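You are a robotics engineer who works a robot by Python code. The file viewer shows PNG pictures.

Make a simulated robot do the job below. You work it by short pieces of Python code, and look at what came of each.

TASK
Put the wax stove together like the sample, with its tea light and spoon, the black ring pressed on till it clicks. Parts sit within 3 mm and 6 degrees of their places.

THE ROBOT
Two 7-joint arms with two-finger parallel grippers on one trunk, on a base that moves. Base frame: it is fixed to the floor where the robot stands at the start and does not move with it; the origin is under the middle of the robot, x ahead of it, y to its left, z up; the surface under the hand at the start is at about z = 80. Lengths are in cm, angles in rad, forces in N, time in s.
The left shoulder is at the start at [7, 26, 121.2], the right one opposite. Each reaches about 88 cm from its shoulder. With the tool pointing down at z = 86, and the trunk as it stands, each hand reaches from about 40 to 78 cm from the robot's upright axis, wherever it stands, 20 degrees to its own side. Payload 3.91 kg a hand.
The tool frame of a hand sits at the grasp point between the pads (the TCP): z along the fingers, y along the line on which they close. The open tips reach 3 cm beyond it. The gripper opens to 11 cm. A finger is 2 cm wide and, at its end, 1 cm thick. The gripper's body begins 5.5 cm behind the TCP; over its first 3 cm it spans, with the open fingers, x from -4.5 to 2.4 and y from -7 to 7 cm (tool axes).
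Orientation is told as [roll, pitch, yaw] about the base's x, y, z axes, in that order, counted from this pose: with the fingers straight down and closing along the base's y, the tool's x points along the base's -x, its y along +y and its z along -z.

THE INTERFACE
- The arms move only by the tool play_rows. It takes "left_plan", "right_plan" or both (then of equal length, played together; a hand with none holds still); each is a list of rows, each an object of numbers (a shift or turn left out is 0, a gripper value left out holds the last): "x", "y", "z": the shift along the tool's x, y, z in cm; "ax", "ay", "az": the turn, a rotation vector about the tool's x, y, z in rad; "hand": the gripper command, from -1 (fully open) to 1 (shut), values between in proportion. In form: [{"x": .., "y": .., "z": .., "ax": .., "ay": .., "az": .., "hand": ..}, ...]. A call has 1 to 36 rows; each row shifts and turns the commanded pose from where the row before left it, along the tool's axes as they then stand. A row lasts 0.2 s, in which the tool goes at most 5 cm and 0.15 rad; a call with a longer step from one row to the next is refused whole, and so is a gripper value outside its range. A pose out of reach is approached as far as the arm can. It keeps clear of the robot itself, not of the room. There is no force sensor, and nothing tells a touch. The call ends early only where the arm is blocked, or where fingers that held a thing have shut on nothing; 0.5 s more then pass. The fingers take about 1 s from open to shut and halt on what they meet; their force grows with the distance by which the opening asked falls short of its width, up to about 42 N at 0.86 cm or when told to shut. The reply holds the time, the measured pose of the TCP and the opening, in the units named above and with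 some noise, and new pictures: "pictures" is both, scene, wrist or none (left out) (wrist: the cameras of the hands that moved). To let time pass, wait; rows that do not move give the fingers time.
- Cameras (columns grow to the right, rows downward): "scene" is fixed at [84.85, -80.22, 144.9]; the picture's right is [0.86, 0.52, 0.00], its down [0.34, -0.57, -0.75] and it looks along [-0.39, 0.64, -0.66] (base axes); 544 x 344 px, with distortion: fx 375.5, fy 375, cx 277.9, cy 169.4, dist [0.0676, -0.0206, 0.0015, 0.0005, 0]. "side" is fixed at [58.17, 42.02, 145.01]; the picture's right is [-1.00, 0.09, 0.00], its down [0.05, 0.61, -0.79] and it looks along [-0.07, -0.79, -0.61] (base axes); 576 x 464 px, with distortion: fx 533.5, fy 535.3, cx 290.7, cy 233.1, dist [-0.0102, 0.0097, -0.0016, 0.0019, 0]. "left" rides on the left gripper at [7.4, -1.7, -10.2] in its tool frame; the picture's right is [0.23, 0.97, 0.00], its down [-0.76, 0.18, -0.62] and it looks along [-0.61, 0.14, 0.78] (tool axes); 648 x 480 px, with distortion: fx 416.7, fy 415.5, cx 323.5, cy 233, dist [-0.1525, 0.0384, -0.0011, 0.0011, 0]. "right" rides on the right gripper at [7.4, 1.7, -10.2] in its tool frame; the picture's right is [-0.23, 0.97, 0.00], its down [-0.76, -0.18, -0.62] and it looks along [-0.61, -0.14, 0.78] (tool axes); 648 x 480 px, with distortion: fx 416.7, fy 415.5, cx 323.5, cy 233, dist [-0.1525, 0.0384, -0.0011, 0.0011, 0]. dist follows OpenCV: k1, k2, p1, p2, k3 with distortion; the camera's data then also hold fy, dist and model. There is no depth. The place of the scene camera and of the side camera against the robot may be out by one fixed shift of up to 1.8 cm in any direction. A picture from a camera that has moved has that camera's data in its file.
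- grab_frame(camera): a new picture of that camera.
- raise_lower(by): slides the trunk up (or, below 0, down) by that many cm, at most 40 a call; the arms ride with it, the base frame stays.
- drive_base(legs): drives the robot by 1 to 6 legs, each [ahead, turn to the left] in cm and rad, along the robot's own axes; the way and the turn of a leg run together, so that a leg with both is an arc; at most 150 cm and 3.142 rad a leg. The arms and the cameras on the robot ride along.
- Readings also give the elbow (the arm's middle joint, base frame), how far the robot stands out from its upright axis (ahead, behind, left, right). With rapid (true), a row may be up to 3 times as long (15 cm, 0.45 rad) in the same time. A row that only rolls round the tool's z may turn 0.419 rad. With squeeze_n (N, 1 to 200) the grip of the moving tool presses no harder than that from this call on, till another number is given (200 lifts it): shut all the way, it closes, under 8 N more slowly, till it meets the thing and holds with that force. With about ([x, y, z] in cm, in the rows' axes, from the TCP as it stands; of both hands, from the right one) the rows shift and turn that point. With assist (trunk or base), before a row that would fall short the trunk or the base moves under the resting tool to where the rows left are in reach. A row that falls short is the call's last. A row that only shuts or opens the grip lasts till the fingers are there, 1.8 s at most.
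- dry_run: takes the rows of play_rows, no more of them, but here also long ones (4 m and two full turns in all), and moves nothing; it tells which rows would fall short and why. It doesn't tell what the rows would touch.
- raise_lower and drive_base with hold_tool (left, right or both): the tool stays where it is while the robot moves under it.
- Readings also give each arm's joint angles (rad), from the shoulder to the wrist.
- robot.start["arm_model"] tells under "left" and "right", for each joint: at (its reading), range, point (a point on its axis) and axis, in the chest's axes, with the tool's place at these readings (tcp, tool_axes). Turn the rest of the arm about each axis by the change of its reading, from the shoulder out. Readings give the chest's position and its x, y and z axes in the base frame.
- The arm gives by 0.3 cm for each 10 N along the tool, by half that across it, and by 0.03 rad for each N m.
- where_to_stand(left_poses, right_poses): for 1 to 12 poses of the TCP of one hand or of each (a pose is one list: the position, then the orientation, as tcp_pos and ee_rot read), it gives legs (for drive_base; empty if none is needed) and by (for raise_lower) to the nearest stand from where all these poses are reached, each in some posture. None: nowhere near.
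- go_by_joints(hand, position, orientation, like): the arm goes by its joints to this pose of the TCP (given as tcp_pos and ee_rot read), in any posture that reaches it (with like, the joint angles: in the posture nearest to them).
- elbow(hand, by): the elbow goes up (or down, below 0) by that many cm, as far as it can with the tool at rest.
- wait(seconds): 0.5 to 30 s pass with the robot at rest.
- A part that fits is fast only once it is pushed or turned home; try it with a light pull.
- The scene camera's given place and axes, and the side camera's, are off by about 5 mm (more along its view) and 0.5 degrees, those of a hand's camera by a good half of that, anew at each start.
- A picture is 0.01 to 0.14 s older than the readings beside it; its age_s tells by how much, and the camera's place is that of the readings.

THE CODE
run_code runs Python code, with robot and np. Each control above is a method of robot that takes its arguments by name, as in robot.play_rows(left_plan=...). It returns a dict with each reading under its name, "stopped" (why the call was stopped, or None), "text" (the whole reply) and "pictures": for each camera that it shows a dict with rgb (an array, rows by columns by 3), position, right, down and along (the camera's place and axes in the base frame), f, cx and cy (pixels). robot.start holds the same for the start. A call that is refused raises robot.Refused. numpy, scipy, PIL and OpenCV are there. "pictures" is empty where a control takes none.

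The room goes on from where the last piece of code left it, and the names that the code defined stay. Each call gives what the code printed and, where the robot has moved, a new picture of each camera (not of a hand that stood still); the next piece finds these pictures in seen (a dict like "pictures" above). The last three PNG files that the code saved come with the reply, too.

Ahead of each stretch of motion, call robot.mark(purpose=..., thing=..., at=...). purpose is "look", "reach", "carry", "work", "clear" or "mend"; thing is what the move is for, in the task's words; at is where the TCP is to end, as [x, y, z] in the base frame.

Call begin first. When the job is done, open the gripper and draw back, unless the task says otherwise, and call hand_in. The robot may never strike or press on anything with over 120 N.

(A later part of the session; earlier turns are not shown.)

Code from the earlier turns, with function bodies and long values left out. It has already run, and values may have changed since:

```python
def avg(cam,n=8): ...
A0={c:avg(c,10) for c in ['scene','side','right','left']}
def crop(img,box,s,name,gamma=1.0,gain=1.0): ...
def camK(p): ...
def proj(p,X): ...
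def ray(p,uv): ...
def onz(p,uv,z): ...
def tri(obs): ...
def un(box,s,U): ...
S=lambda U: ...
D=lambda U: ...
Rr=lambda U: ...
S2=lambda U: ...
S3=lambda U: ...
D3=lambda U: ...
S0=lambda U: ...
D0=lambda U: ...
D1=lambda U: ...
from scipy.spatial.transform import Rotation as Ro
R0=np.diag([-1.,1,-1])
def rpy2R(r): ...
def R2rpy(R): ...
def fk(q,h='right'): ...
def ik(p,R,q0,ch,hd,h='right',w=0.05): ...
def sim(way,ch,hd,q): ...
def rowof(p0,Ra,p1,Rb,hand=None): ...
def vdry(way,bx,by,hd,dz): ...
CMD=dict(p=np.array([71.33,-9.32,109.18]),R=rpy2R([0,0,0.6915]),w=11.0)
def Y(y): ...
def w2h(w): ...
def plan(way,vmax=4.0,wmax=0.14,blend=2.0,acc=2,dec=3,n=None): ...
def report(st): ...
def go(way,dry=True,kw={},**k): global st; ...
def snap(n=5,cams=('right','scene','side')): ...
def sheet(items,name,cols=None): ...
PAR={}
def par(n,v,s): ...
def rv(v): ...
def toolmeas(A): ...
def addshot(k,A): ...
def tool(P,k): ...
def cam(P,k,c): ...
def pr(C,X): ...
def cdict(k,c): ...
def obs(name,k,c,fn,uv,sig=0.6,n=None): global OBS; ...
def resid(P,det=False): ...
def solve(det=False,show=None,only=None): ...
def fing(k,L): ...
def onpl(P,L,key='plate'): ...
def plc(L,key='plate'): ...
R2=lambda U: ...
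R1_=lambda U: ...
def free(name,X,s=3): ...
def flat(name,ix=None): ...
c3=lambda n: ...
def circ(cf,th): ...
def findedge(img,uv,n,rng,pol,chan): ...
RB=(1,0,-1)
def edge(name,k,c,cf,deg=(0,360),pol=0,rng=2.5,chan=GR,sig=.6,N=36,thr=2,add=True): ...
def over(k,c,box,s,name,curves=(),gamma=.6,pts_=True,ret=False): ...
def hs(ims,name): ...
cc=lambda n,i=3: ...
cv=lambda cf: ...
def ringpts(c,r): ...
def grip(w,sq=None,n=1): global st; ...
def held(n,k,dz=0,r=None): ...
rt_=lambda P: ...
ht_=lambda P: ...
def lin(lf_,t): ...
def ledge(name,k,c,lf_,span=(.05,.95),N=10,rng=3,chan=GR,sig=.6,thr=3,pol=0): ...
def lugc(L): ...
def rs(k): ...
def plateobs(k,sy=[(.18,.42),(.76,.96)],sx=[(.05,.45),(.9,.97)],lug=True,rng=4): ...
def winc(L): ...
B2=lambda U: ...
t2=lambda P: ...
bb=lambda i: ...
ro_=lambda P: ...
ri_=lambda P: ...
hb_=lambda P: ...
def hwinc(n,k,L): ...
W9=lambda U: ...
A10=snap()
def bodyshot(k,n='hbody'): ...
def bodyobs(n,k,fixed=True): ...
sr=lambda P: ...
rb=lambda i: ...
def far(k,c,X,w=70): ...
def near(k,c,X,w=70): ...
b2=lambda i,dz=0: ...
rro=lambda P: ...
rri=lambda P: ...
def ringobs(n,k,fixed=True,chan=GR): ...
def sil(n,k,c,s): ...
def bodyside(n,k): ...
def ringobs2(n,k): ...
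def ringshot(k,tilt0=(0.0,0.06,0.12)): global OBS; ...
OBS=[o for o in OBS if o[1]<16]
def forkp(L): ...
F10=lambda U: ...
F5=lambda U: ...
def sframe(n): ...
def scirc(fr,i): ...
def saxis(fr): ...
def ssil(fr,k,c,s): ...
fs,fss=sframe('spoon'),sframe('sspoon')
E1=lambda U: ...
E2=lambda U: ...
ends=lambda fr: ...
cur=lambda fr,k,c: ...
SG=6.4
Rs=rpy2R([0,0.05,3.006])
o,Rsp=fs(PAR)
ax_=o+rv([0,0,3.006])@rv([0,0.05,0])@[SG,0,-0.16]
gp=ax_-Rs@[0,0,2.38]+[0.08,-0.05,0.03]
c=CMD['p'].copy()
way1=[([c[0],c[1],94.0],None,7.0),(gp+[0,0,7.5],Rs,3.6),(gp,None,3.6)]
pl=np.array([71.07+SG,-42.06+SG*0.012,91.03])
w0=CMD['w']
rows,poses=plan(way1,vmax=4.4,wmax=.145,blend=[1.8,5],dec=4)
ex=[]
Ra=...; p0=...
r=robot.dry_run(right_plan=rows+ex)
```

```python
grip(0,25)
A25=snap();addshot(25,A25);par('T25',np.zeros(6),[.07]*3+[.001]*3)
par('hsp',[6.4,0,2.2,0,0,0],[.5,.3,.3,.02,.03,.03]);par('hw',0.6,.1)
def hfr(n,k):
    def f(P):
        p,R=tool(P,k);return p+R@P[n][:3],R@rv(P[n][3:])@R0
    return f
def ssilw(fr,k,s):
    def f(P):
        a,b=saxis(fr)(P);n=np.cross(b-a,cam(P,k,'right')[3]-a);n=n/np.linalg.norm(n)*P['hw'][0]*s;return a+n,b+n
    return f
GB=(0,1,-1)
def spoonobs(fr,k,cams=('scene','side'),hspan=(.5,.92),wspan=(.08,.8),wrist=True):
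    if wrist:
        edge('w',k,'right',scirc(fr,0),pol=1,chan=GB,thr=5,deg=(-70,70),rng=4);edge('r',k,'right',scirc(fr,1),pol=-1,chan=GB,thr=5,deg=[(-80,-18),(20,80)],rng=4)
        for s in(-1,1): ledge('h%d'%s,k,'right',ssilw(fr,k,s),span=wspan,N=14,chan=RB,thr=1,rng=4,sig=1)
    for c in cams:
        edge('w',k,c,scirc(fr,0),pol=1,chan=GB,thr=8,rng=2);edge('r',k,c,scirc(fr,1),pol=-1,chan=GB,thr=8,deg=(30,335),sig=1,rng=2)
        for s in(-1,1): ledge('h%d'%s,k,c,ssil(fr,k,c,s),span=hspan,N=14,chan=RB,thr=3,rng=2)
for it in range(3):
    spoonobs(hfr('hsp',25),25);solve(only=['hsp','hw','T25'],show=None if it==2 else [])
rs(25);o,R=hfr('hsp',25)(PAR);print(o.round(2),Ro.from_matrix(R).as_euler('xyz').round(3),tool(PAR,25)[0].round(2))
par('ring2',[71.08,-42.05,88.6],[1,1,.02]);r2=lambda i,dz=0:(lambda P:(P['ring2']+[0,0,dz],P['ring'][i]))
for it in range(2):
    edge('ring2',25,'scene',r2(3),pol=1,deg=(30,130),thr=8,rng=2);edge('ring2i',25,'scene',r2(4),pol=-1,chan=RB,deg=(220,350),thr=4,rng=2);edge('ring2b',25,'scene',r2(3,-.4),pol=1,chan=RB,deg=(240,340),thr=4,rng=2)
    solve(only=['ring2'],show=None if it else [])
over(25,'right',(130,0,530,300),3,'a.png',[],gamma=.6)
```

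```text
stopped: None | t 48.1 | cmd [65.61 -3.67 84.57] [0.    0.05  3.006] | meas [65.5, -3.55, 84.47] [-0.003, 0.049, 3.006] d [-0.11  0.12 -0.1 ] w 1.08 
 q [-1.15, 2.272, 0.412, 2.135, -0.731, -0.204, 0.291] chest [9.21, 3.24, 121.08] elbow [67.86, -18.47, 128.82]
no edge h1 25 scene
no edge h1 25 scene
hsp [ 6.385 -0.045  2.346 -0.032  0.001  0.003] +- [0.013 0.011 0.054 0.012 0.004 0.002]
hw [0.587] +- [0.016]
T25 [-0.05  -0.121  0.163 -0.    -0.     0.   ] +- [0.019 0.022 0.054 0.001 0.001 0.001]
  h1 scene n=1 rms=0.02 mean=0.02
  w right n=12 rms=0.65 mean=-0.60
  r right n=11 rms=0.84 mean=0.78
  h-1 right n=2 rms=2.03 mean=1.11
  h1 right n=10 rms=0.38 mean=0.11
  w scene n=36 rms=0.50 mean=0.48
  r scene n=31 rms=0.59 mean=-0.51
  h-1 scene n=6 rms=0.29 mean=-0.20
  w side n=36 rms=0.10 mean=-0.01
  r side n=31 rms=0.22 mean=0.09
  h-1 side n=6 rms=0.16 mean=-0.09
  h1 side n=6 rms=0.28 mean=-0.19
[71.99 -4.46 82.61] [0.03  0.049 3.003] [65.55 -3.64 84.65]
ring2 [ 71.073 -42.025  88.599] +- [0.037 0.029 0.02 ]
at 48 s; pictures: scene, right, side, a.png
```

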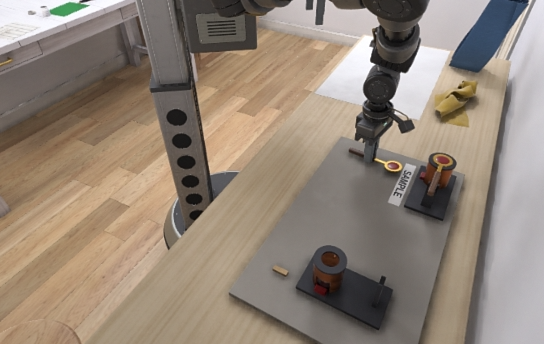

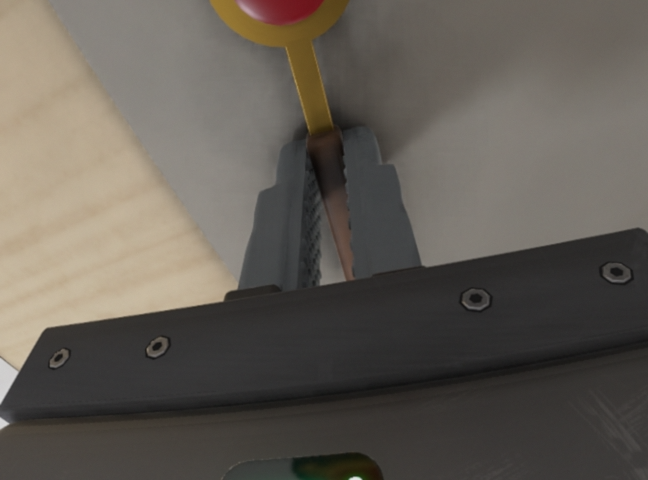

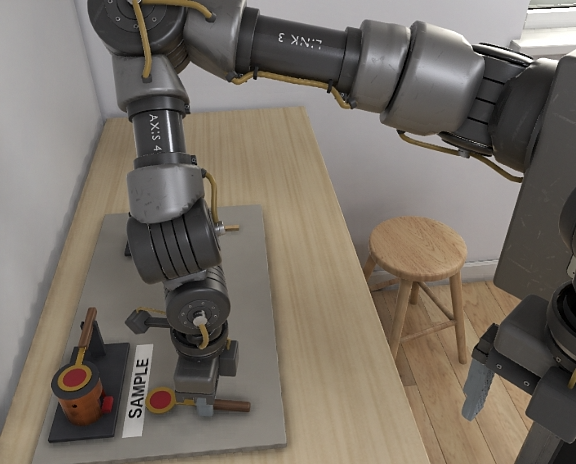

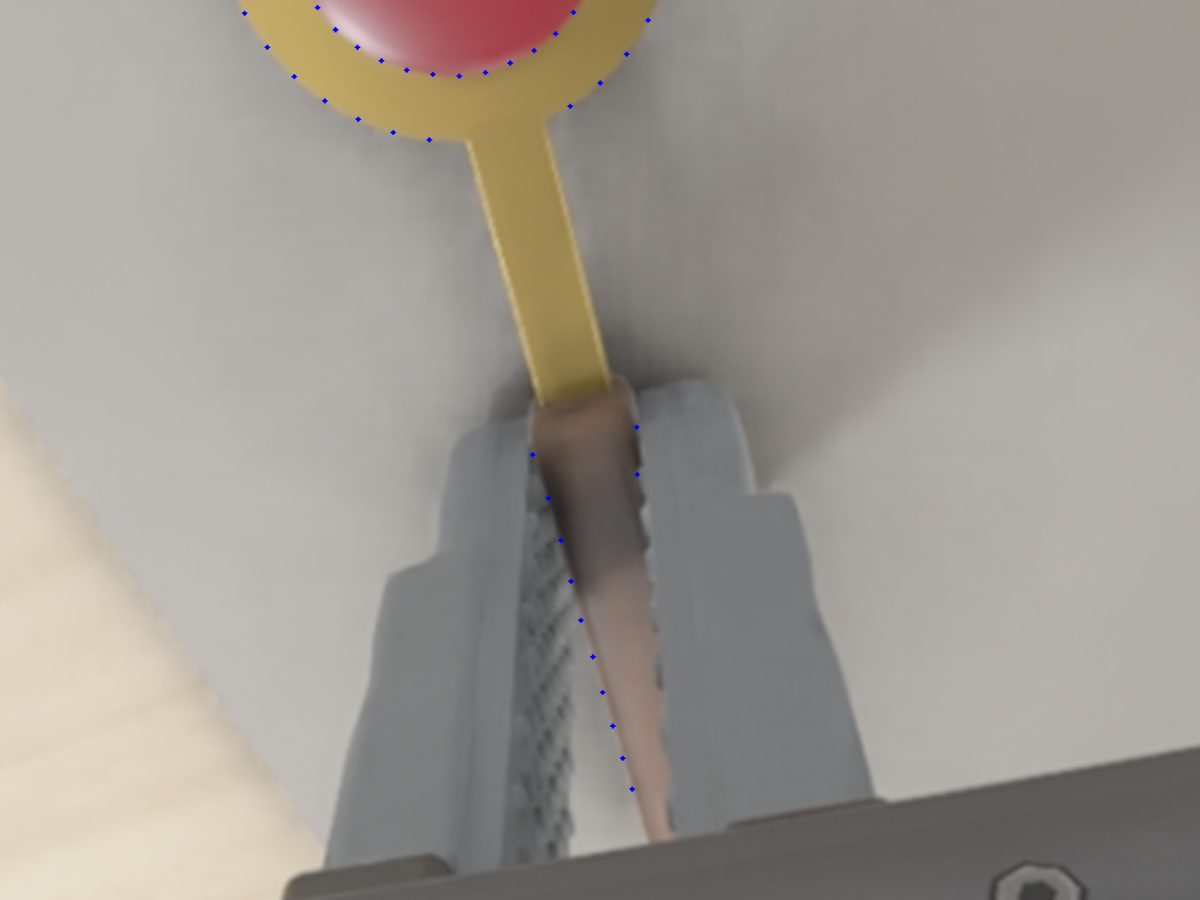

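```python
c=CMD['p'].copy();t=np.array([77.53,-41.98])
robot.mark(purpose='carry',thing='spoon',at=[77.46,-41.95,91.1])
go([(c+[0,0,3.5],rpy2R([0,0.02,2.95]),None),([70.3,-19,94.8],Y(1.6),None),([t[0],t[1],95.2],Y(0.011),None),([t[0],t[1],93.0],None,None)],vmax=3.0,wmax=.147,blend=[2.5,8,2],dec=3)
A26=snap();addshot(26,A26);par('T26',np.zeros(6),[.07]*3+[.001]*3)
over(26,'right',(80,0,530,320),3,'a.png',[cv(r2(3)),cv(r2(4)),cv(scirc(hfr('hsp',26),1)),forkp([(1,1,1),(-1,1,1),(-1,1,0),(-1,-1,0),(-1,-1,1),(1,-1,1)])(PAR)],gamma=.5)
sheet([(A26['scene']['rgb'],(300,230,415,310),6,.6),(A26['side']['rgb'],(105,170,215,255),6,.6)],'b.png')
```

```text
24 rows
stopped: None | t 53.3 | cmd [ 77.53 -41.98  93.  ] [0.    0.    0.011] | meas [77.47, -42.07, 93.01] [-0.004, -0.006, 0.016] d [-0.06 -0.09  0.01] w 1.08 
 q [0.288, 1.829, -0.873, 1.339, -1.054, 0.365, 1.963] chest [9.24, 3.21, 121.13] elbow [54.7, -41.1, 128.8]
at 53 s; pictures: scene, right, side, a.png, b.png
```

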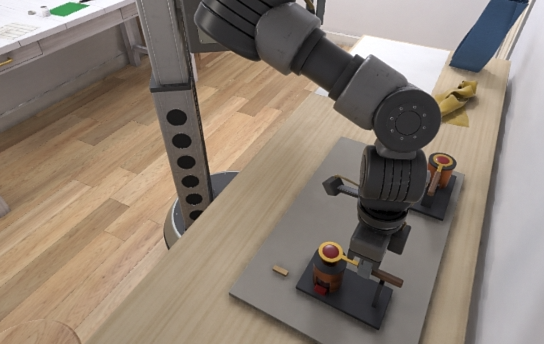

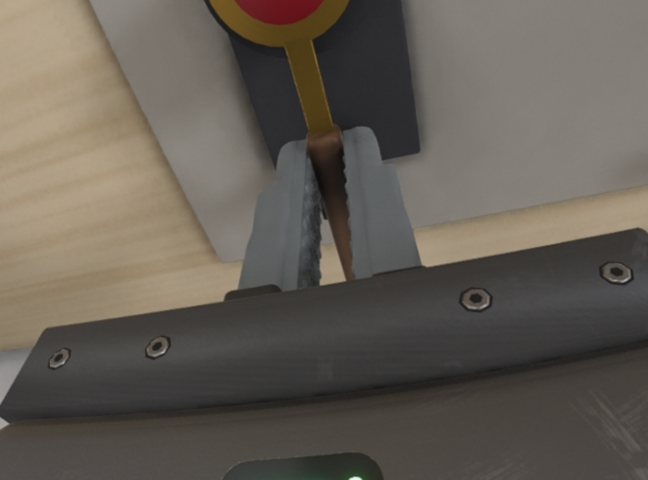

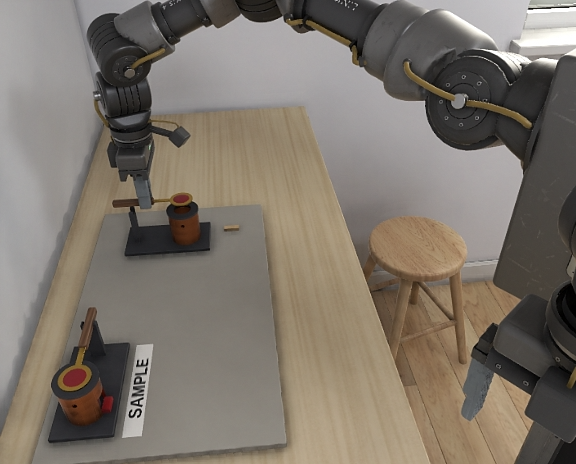

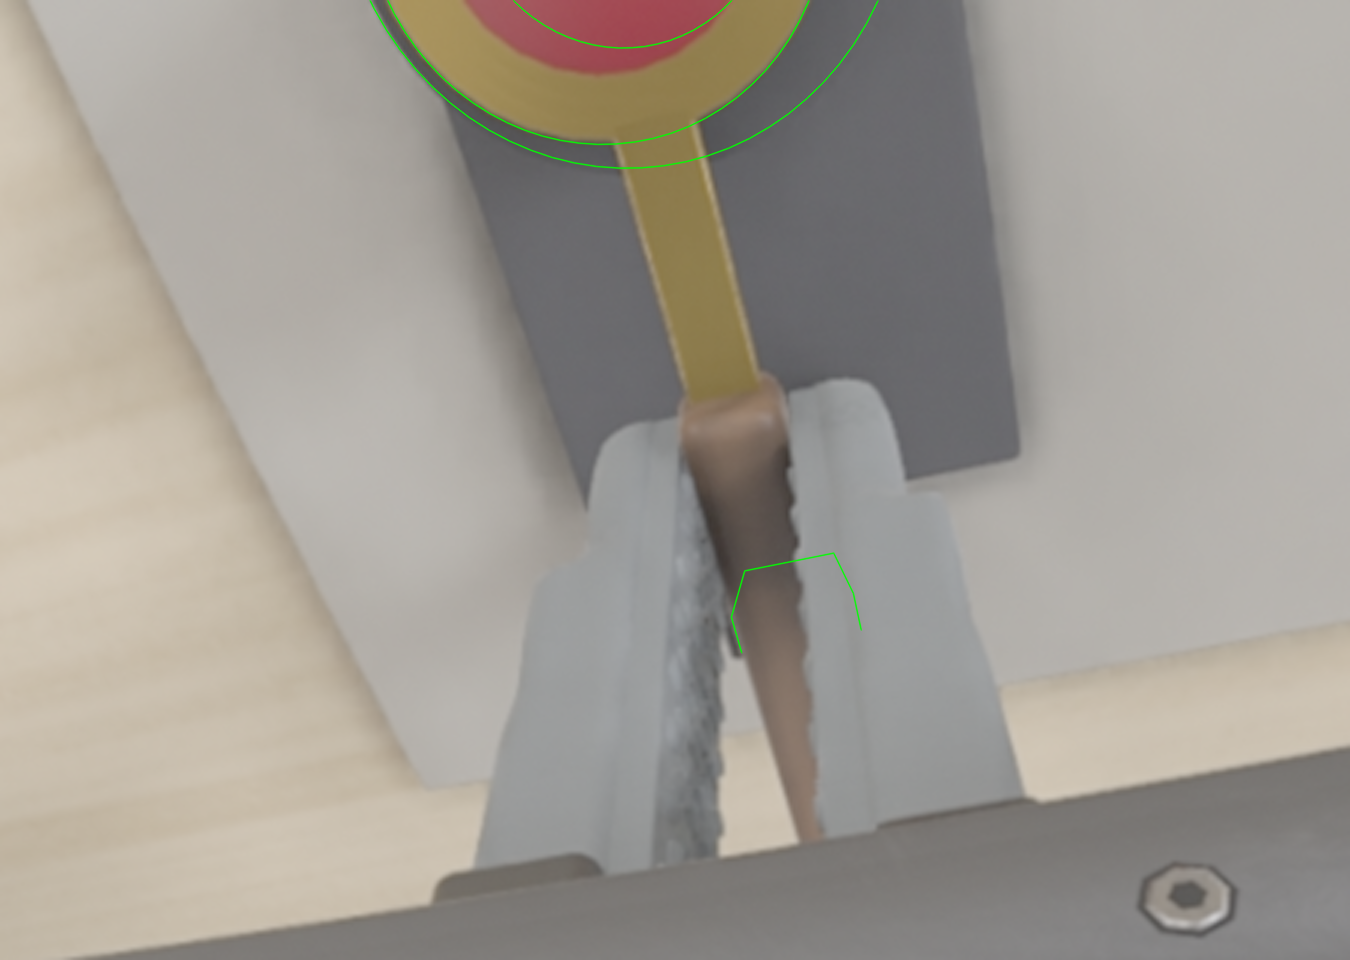

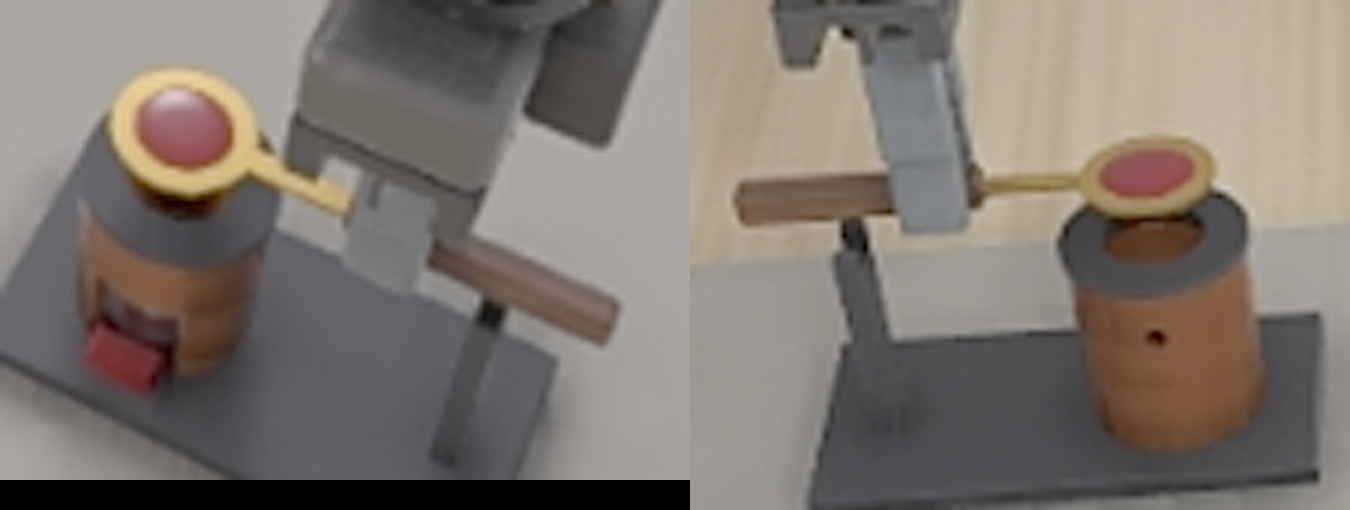

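```python
def spoonshot(k,n,ringvis=True):
    global OBS
    keep=[o for o in OBS if o[1]!=k];OBS=[o for o in keep if o[0].startswith('ring2')];keep=[o for o in keep if not o[0].startswith('ring2')]
    par(n,[6.385,-0.03,2.3,0,0,0],[.5,.3,.3,.02,.03,.03]);fr=hfr(n,k)
    for it in range(3):
        spoonobs(fr,k,hspan=(.45,.92),wspan=(.3,.8));OBS=[o for o in OBS if o[:3]!=('h-1',k,'right')]
        ledge('pl+y',k,'right',plc([(-1,1),(1,1)]),span=(.48,.96),N=20,rng=4,thr=6);ledge('pl-y',k,'right',plc([(-1,-1),(1,-1)]),span=(.48,.85),N=20,rng=4,thr=6)
        ledge('pl+x',k,'right',plc([(1,-1),(1,1)]),span=(.8,.96),N=30,rng=4,thr=6)
        if ringvis:
            edge('ring2',k,'side',r2(3),pol=1,deg=[(175,215),(325,370)],thr=8,rng=2);edge('ring2i',k,'side',r2(4),pol=-1,chan=RB,deg=(20,170),thr=4,rng=2);edge('ring2b',k,'side',r2(3,-.4),pol=1,chan=RB,deg=(45,150),thr=4,rng=2)
        solve(only=[n,'T%d'%k,'ring2'],show=None if it==2 else [])
    rs(k);OBS=keep+OBS
    o,R=fr(PAR);f=forkp([(0,0,0)])(PAR)[0];hp=o+R@[f[0]-o[0],0,-.16]
    print('bowl',o.round(3),Ro.from_matrix(R).as_euler('xyz').round(3),'ring',PAR['ring2'].round(3),'\nhandle',hp.round(3),'fork',f.round(3),'tool',tool(PAR,k)[0].round(3))
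    return o,hp,f
spoonshot(26,'hsp26')
crop(A26['right']['rgb'],(190,0,400,80),6,'a.png',1.0,3.0)
```

```text
hsp26 [ 6.431 -0.005  2.175 -0.013  0.009  0.003] +- [0.009 0.009 0.038 0.012 0.004 0.002]
T26 [-0.07  -0.051 -0.092 -0.001 -0.    -0.001] +- [0.018 0.012 0.033 0.001 0.001 0.001]
ring2 [ 71.071 -42.017  88.594] +- [0.024 0.022 0.015]
  w right n=11 rms=0.66 mean=-0.63
  r right n=11 rms=0.74 mean=0.70
  h1 right n=7 rms=0.70 mean=0.25
  w scene n=36 rms=0.28 mean=0.15
  r scene n=31 rms=0.30 mean=-0.20
  h-1 scene n=6 rms=0.35 mean=0.30
  h1 scene n=7 rms=0.56 mean=-0.54
  w side n=36 rms=0.19 mean=0.17
  r side n=20 rms=0.64 mean=-0.45
  h-1 side n=2 rms=0.10 mean=-0.01
  h1 side n=7 rms=0.28 mean=-0.17
  pl+y right n=9 rms=0.54 mean=-0.52
  pl-y right n=4 rms=0.70 mean=0.69
  pl+x right n=5 rms=0.19 mean=-0.19
  ring2 side n=9 rms=0.17 mean=0.12
  ring2i side n=15 rms=0.10 mean=0.01
  ring2b side n=11 rms=0.07 mean=-0.02
bowl [ 70.996 -42.131  90.746] [0.01  0.004 0.013] ring [ 71.071 -42.017  88.594] 
handle [ 80.325 -42.005  90.551] fork [ 80.327 -41.946  88.091] tool [ 77.415 -42.014  92.952]
at 53 s; pictures: a.png
```

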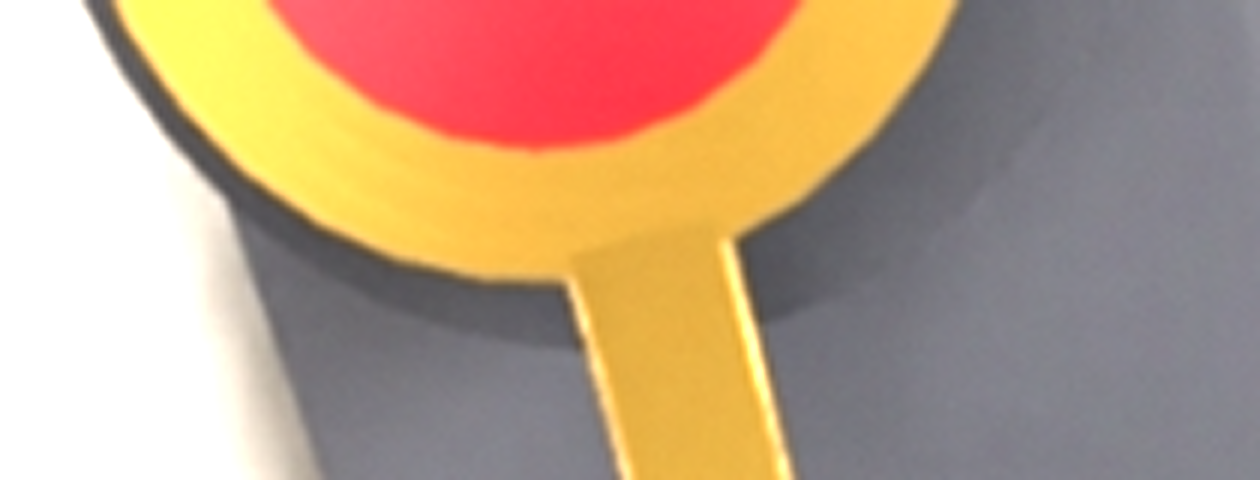

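```python
def ringwrist(k):
    global OBS
    keep=OBS;OBS=[];par('ringw',PAR['ring2'],[1,1,.005]);f=lambda P:(P['ringw'],P['ring'][3]-.01)
    for it in range(2):
        edge('rw',k,'right',f,pol=1,deg=[(-65,-18),(12,45)],thr=.4,rng=3,N=90);solve(only=['ringw'],show=None if it else [])
    rs(k);OBS=keep
ringwrist(26)
c=CMD['p'].copy()
go([(c+[0.07,0.075,-0.55],Y(0.006),None)],vmax=0.3,acc=1,dec=1)
A27=snap();addshot(27,A27);par('T27',np.zeros(6),[.07]*3+[.001]*3)
spoonshot(27,'hsp27',False);ringwrist(27)
sheet([(A27['scene']['rgb'],(300,230,415,310),6,.6),(A27['side']['rgb'],(105,170,215,255),6,.6)],'b.png')
```

```text
ringw [ 71.087 -42.039  88.594] +- [0.006 0.008 0.005]
  rw right n=21 rms=0.58 mean=-0.03
3 rows
stopped: None | t 54.3 | cmd [ 77.6  -41.9   92.45] [0.    0.    0.006] | meas [77.53, -41.97, 92.55] [-0.001, -0.006, 0.009] d [-0.07 -0.07  0.1 ] w 1.08 
 q [0.284, 1.817, -0.871, 1.33, -1.054, 0.358, 1.97] chest [9.24, 3.22, 121.13] elbow [54.94, -41.07, 128.42]
no edge h-1 27 right
no edge h-1 27 right
no edge h-1 27 right
hsp27 [ 6.428 -0.011  2.193 -0.012  0.006  0.003] +- [0.009 0.009 0.037 0.012 0.004 0.002]
T27 [-0.002  0.002 -0.075 -0.    -0.    -0.   ] +- [0.018 0.012 0.031 0.001 0.001 0.001]
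ring2 [ 71.071 -42.017  88.594] +- [0.024 0.022 0.015]
  w right n=11 rms=0.63 mean=-0.61
  r right n=11 rms=0.71 mean=0.69
  h1 right n=7 rms=0.78 mean=0.23
  w scene n=36 rms=0.22 mean=0.15
  r scene n=31 rms=0.32 mean=-0.23
  h-1 scene n=7 rms=0.34 mean=0.04
  h1 scene n=7 rms=0.36 mean=-0.30
  w side n=36 rms=0.19 mean=0.14
  r side n=19 rms=0.68 mean=-0.50
  h-1 side n=1 rms=0.29 mean=-0.29
  h1 side n=7 rms=0.23 mean=-0.14
  pl+y right n=9 rms=0.47 mean=-0.46
  pl-y right n=5 rms=0.71 mean=0.70
  pl+x right n=5 rms=0.25 mean=-0.24
bowl [ 71.113 -41.983  90.267] [0.009 0.001 0.003] ring [ 71.071 -42.017  88.594] 
handle [ 80.326 -41.949  90.094] fork [ 80.327 -41.946  88.091] tool [ 77.53  -41.922  92.49 ]
ringw [ 71.085 -42.04   88.594] +- [0.006 0.008 0.005]
  rw right n=21 rms=0.57 mean=-0.05
at 54 s; pictures: scene, right, side, b.png
```

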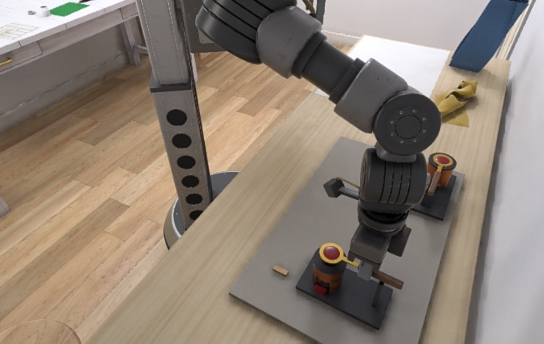

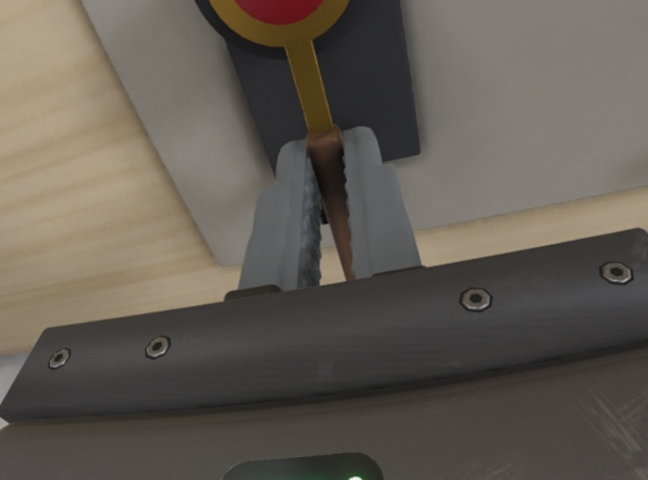

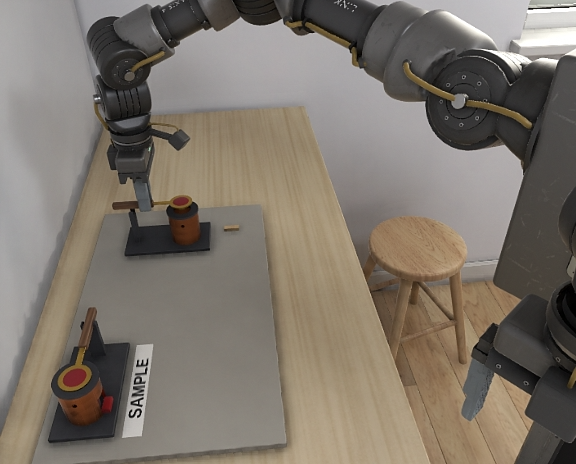

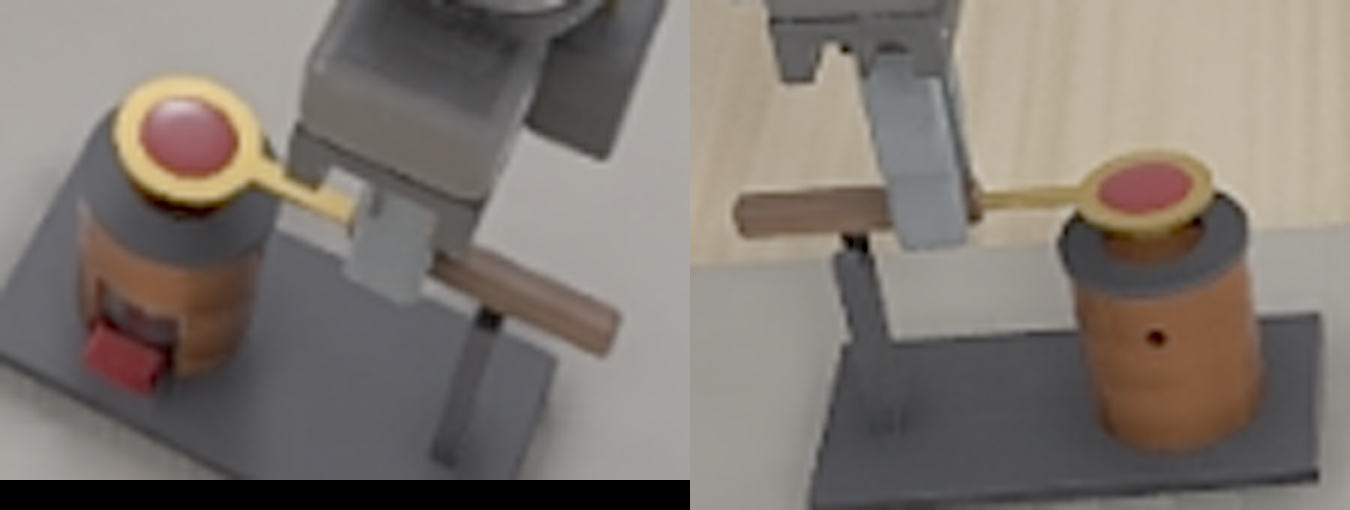

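```python
c=CMD['p']+[-0.04,-0.035,0]
go([(c+[0,0,-0.25],Y(0.010),None),(c+[0,-0.01,-1.53],None,None)],vmax=0.32,blend=0.05,acc=1,dec=1)
A28=snap();addshot(28,A28);par('T28',np.zeros(6),[.07]*3+[.001]*3)
spoonshot(28,'hsp28',False);ringwrist(28);print('sample bowl z',PAR['sspoon'][2])
sheet([(A28['scene']['rgb'],(300,230,415,310),6,.6),(A28['side']['rgb'],(105,170,215,255),6,.6)],'b.png')
```

```text
6 rows
stopped: None | t 55.8 | cmd [ 77.56 -41.95  90.92] [0.   0.   0.01] | meas [77.39, -41.94, 91.09] [-0.004, -0.009, 0.006] d [-0.17  0.01  0.17] w 1.08 
 q [0.29, 1.796, -0.901, 1.326, -1.021, 0.344, 1.977] chest [9.19, 3.24, 121.13] elbow [55.27, -41.05, 127.56]
hsp28 [ 6.432 -0.009  2.184 -0.019  0.004  0.004] +- [0.009 0.009 0.037 0.011 0.004 0.002]
T28 [ 0.042 -0.074 -0.055 -0.001 -0.001 -0.001] +- [0.019 0.011 0.031 0.001 0.001 0.001]
ring2 [ 71.071 -42.017  88.594] +- [0.024 0.022 0.015]
  w right n=11 rms=0.66 mean=-0.64
  r right n=11 rms=0.76 mean=0.71
  h1 right n=7 rms=0.60 mean=0.34
  w scene n=36 rms=0.23 mean=0.17
  r scene n=31 rms=0.18 mean=-0.14
  h-1 scene n=7 rms=0.27 mean=0.03
  h1 scene n=6 rms=0.54 mean=-0.45
  w side n=36 rms=0.26 mean=0.24
  r side n=30 rms=0.32 mean=-0.22
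  h-1 side n=6 rms=0.40 mean=-0.33
  h1 side n=7 rms=0.87 mean=0.26
  pl+y right n=10 rms=0.44 mean=-0.43
  pl-y right n=3 rms=1.06 mean=1.00
  pl+x right n=4 rms=0.37 mean=-0.36
bowl [ 71.07  -42.033  88.778] [ 0.014 -0.003  0.003] ring [ 71.071 -42.017  88.594] 
handle [ 80.327 -42.004  88.648] fork [ 80.327 -41.946  88.091] tool [ 77.485 -41.967  91.009]
ringw [ 71.147 -41.988  88.594] +- [0.011 0.01  0.005]
  rw right n=10 rms=1.48 mean=0.26
sample bowl z 88.81309125871927
at 56 s; pictures: scene, right, side, b.png
```

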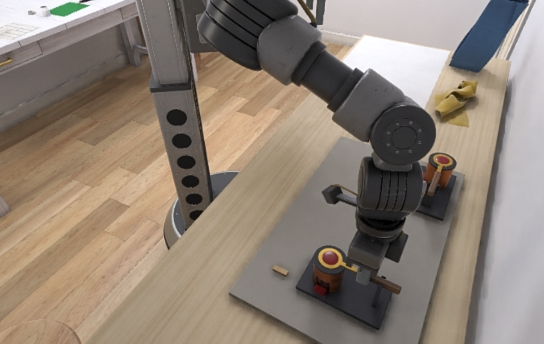

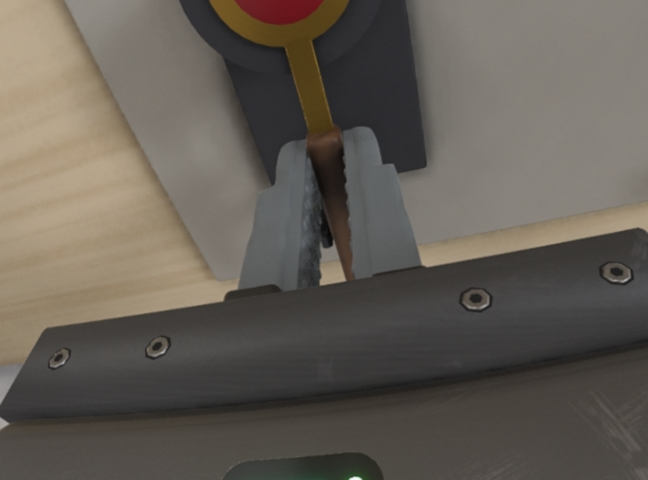

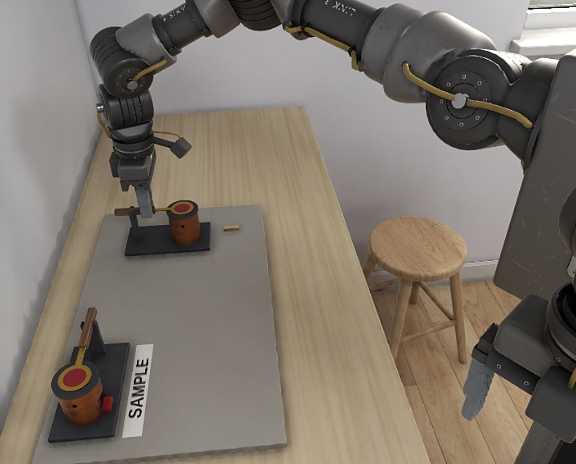

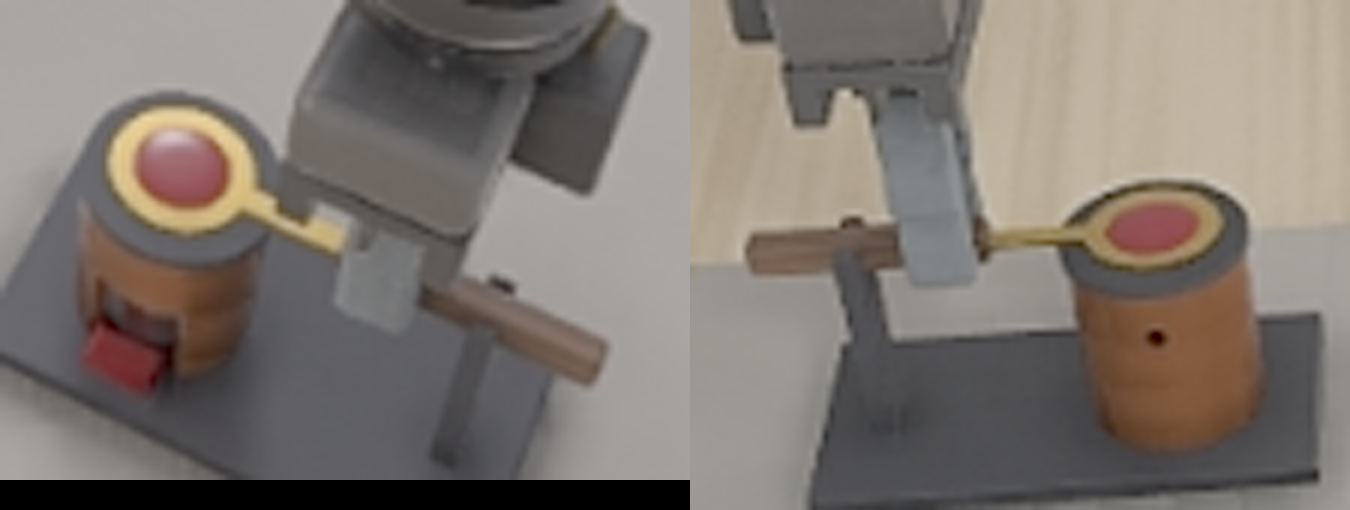

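```python
robot.mark(purpose='clear',thing='spoon',at=[66,-43.5,104])
grip(3.6)
c=CMD['p'].copy()
go([(c+[0,0,6],None,7.0),([66,-43.5,104],None,11.0)],vmax=3.5,blend=3)
A29=snap(8);addshot(29,A29);par('T29',np.zeros(6),[.07]*3+[.001]*3)
keep=OBS;OBS=[];k=29
par('fsp',[71.07,-42.03,88.8,0.005,0],[1,1,1,.1,.1]);ff=sframe('fsp');par('fring',[71.07,-42.03,88.6,0,0],[1,1,1,.1,.1])
fr_=lambda i,dz=0:(lambda P:(P['fring'][:3]+[0,0,dz],P['ring'][i],rv([*P['fring'][3:],0])))
for it in range(3):
    spoonobs(ff,k,cams=('scene','side','right'),hspan=[(.08,.45),(.7,.92)],wrist=False)
    ledge('pl+y',k,'right',plc([(-1,1),(1,1)]),span=(.05,.96),N=20,rng=3,thr=6);ledge('pl-y',k,'right',plc([(-1,-1),(1,-1)]),span=(.05,.9),N=20,rng=3,thr=6)
    edge('fr',k,'side',fr_(3),pol=1,deg=[(175,215),(325,345)],thr=8,rng=2);edge('frb',k,'side',fr_(3,-.4),pol=1,chan=RB,deg=(45,150),thr=4,rng=2)
    edge('fr',k,'scene',fr_(3),pol=1,deg=(40,130),thr=8,rng=2);edge('frb',k,'scene',fr_(3,-.4),pol=1,chan=RB,deg=(240,340),thr=4,rng=2)
    edge('frb',k,'right',fr_(3,-.4),pol=1,chan=RB,deg=(130,230),thr=3,rng=3)
    solve(only=['fsp','fring','T29'],show=None if it==2 else [])
rs(29);OBS=keep
loc=lambda X,key:(rv([0,0,PAR[key][2]]).T@(np.array(X[:3])-[*PAR[key][:2],0])).round(2)
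print('spoon on plate',loc(PAR['fsp'],'plate'),np.degrees(PAR['fsp'][3]-PAR['plate'][2]).round(1),'| sample',loc(PAR['sspoon'],'splate'),np.degrees(PAR['sspoon'][3]-PAR['splate'][2]).round(1))
print('ring on plate',loc(PAR['fring'],'plate'),'| sample',loc(PAR['sring'],'splate'))
crop(A29['right']['rgb'],(180,0,480,290),4,'a.png',.55)
sheet([(A29['scene']['rgb'],(260,225,415,335),5,.6),(A29['side']['rgb'],(40,185,260,455),2.5,.6)],'b.png')
d=[np.abs(A29[c]['rgb']-A0[c]['rgb']).mean(2) for c in('scene','side')]
hs([np.repeat(np.clip(x*5,0,255).astype(np.uint8)[...,None],3,2) for x in d],'c.png')
```

```text
stopped: None | t 56.6 | cmd [ 77.56 -41.95  90.92] [0.   0.   0.01] | meas [77.45, -42.09, 90.97] [0.002, 0.004, 0.006] d [-0.11 -0.14  0.05] w 3.61 
 q [0.274, 1.785, -0.876, 1.304, -1.045, 0.351, 1.96] chest [9.2, 3.22, 121.13] elbow [55.28, -40.95, 127.15]
8 rows
stopped: None | t 58.7 | cmd [ 66.  -43.5 104. ] [0.   0.   0.01] | meas [65.97, -43.54, 104.05] [-0.001, -0.002, 0.006] d [-0.03 -0.04  0.05] w 11.01 
 q [0.595, 2.239, -1.136, 1.794, -1.037, 0.431, 2.065] chest [9.24, 3.22, 121.07] elbow [42.81, -43.45, 139.28]
no edge h1 29 side
fsp [ 71.026 -42.011  88.744   0.006  -0.004] +- [0.016 0.011 0.019 0.002 0.004]
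fring [ 71.082 -42.045  88.571  -0.002   0.001] +- [0.027 0.024 0.034 0.015 0.019]
T29 [ 0.077  0.044 -0.164  0.     0.     0.   ] +- [0.028 0.021 0.042 0.001 0.001 0.001]
  w scene n=36 rms=0.15 mean=0.13
  r scene n=31 rms=0.20 mean=-0.18
  h-1 scene n=8 rms=0.26 mean=0.09
  h1 scene n=8 rms=0.19 mean=-0.15
  w side n=36 rms=0.28 mean=0.26
  r side n=31 rms=0.20 mean=-0.10
  h-1 side n=8 rms=0.29 mean=0.14
  h1 side n=1 rms=0.40 mean=-0.40
  w right n=36 rms=0.08 mean=-0.05
  r right n=31 rms=0.16 mean=0.12
  h-1 right n=6 rms=0.79 mean=0.75
  h1 right n=5 rms=0.96 mean=-0.96
  pl+y right n=18 rms=0.35 mean=-0.33
  pl-y right n=17 rms=0.38 mean=0.36
  fr side n=6 rms=0.14 mean=0.08
  frb side n=11 rms=0.09 mean=0.04
  fr scene n=9 rms=0.13 mean=0.02
  frb scene n=10 rms=0.13 mean=0.05
  frb right n=10 rms=0.22 mean=0.03
spoon on plate [-3.5   0.11 88.74] -0.7 | sample [-3.49  0.   88.81] 0.1
ring on plate [-3.44  0.07 88.57] | sample [-3.48  0.   88.6 ]
at 59 s; pictures: scene, right, side, a.png, b.png, c.png
```

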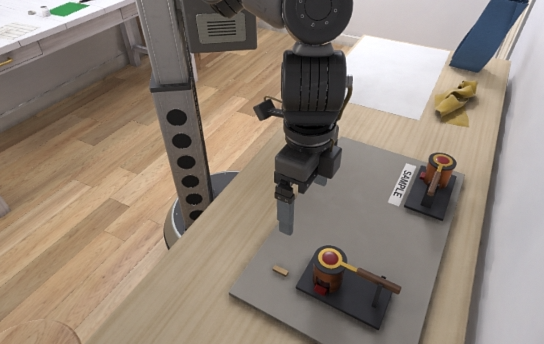

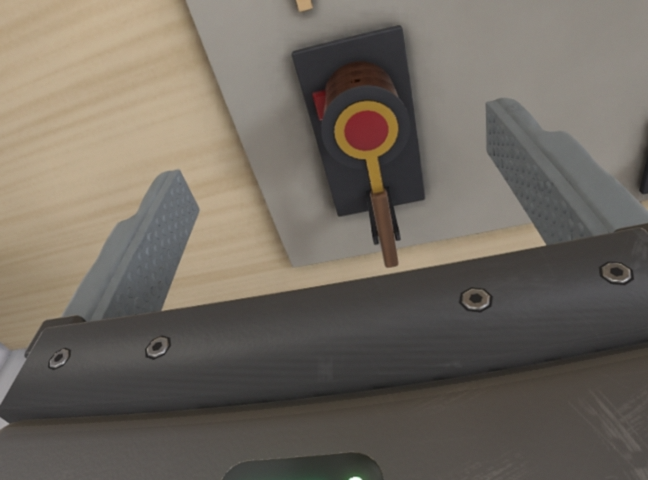

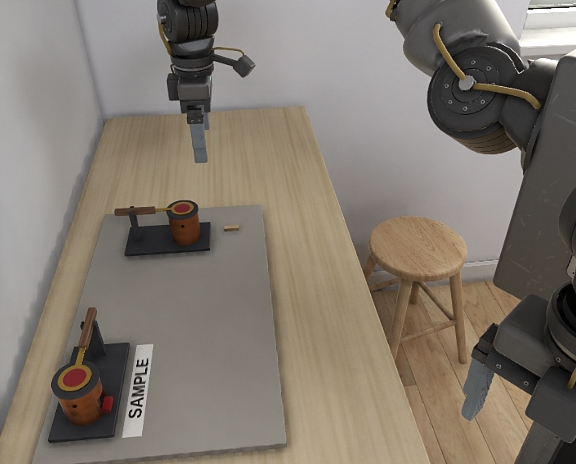

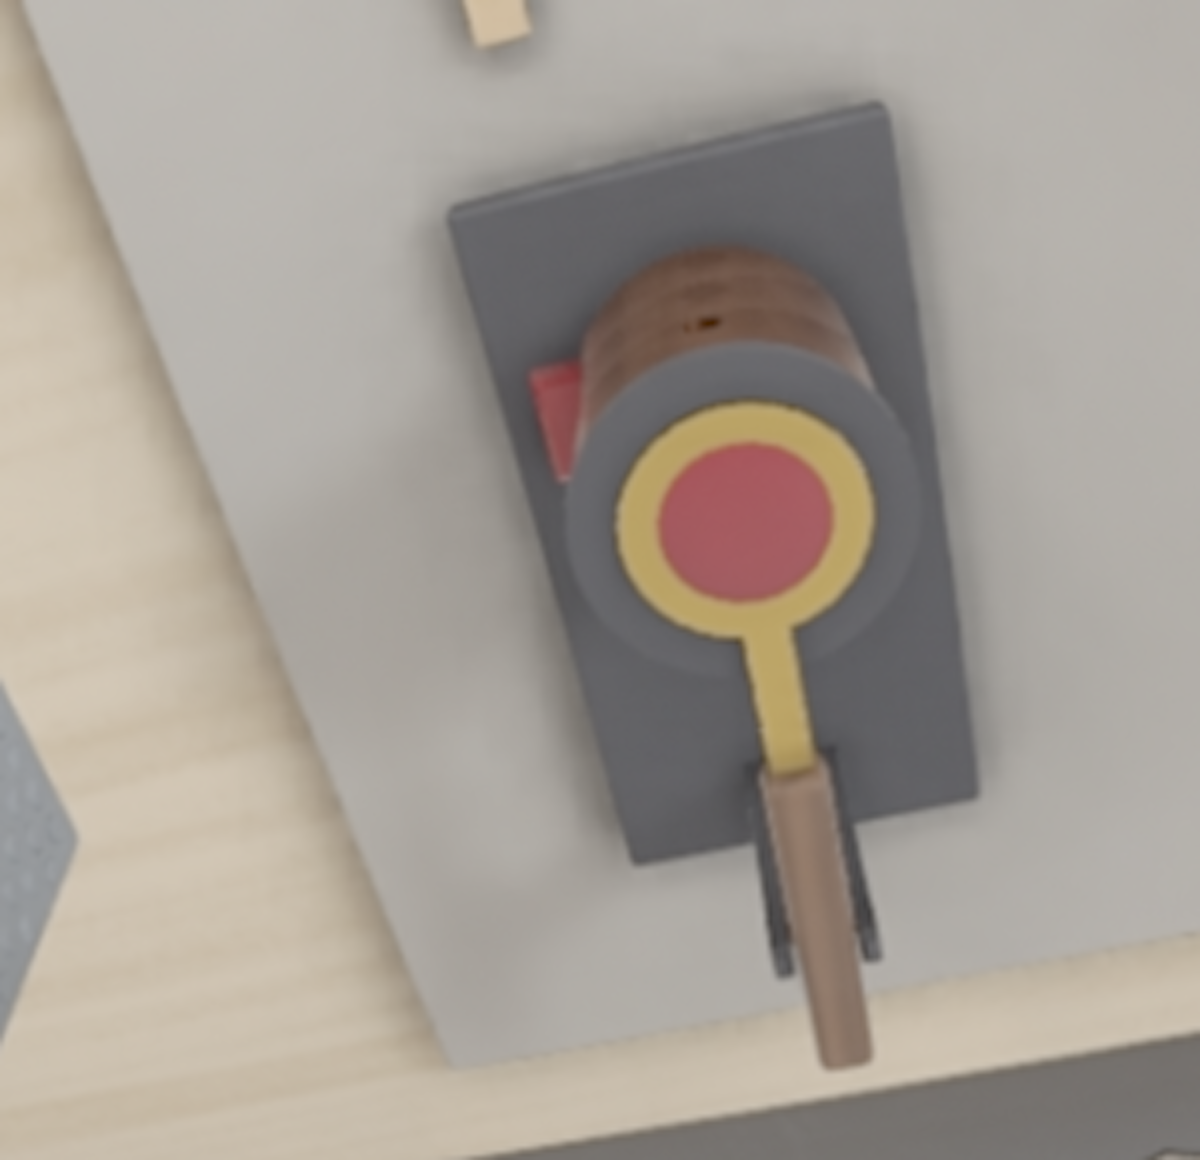

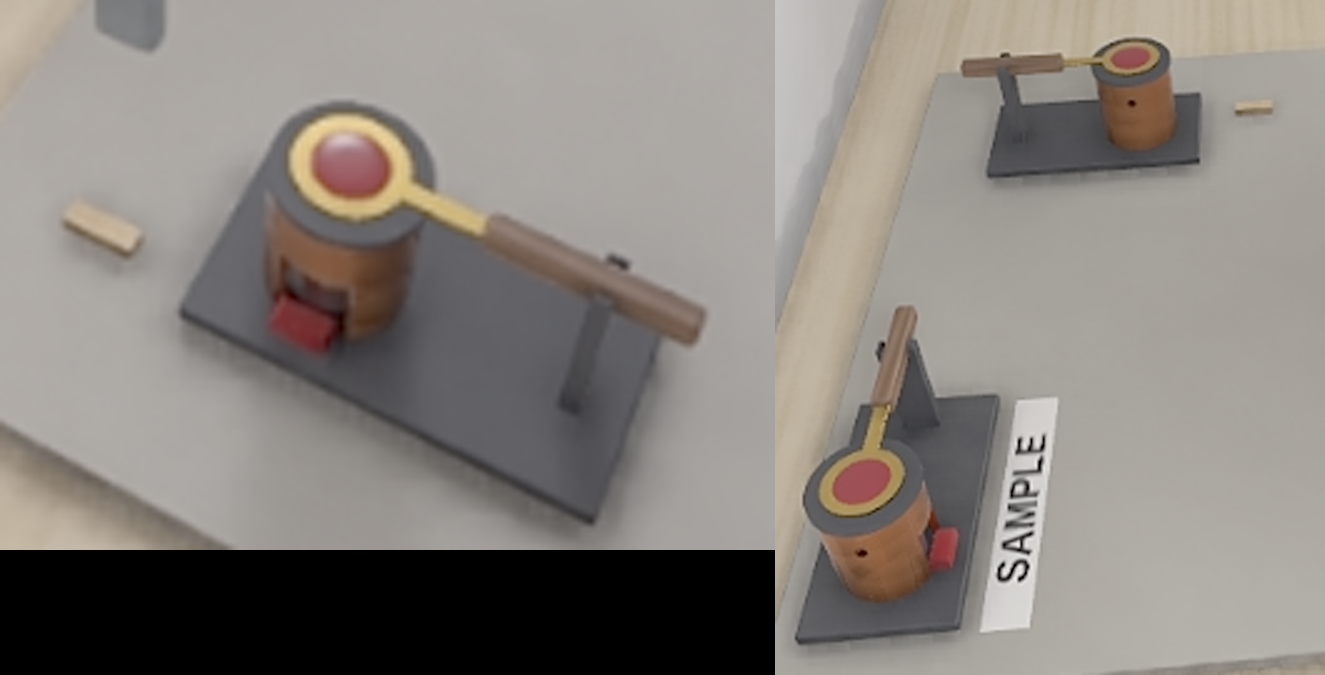

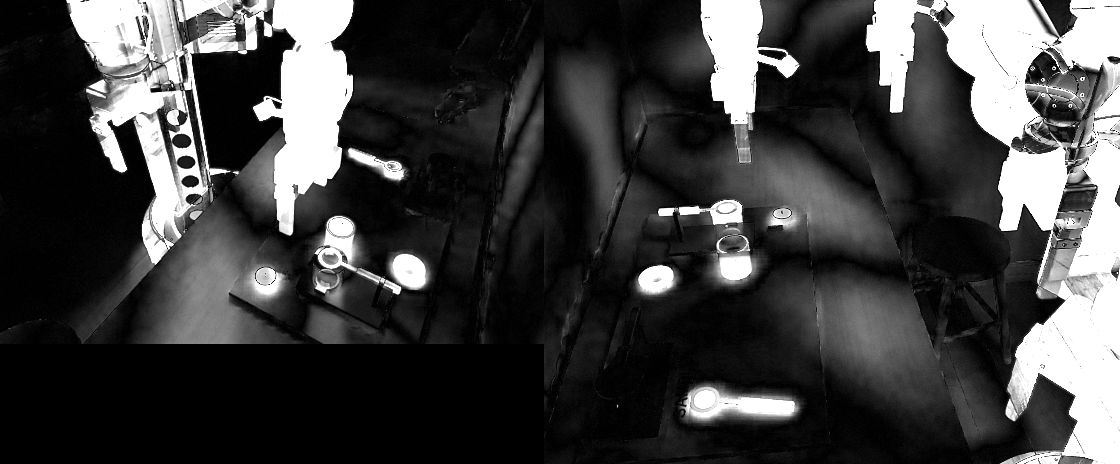

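Request:
hand_in()

```text
Handed in.
```

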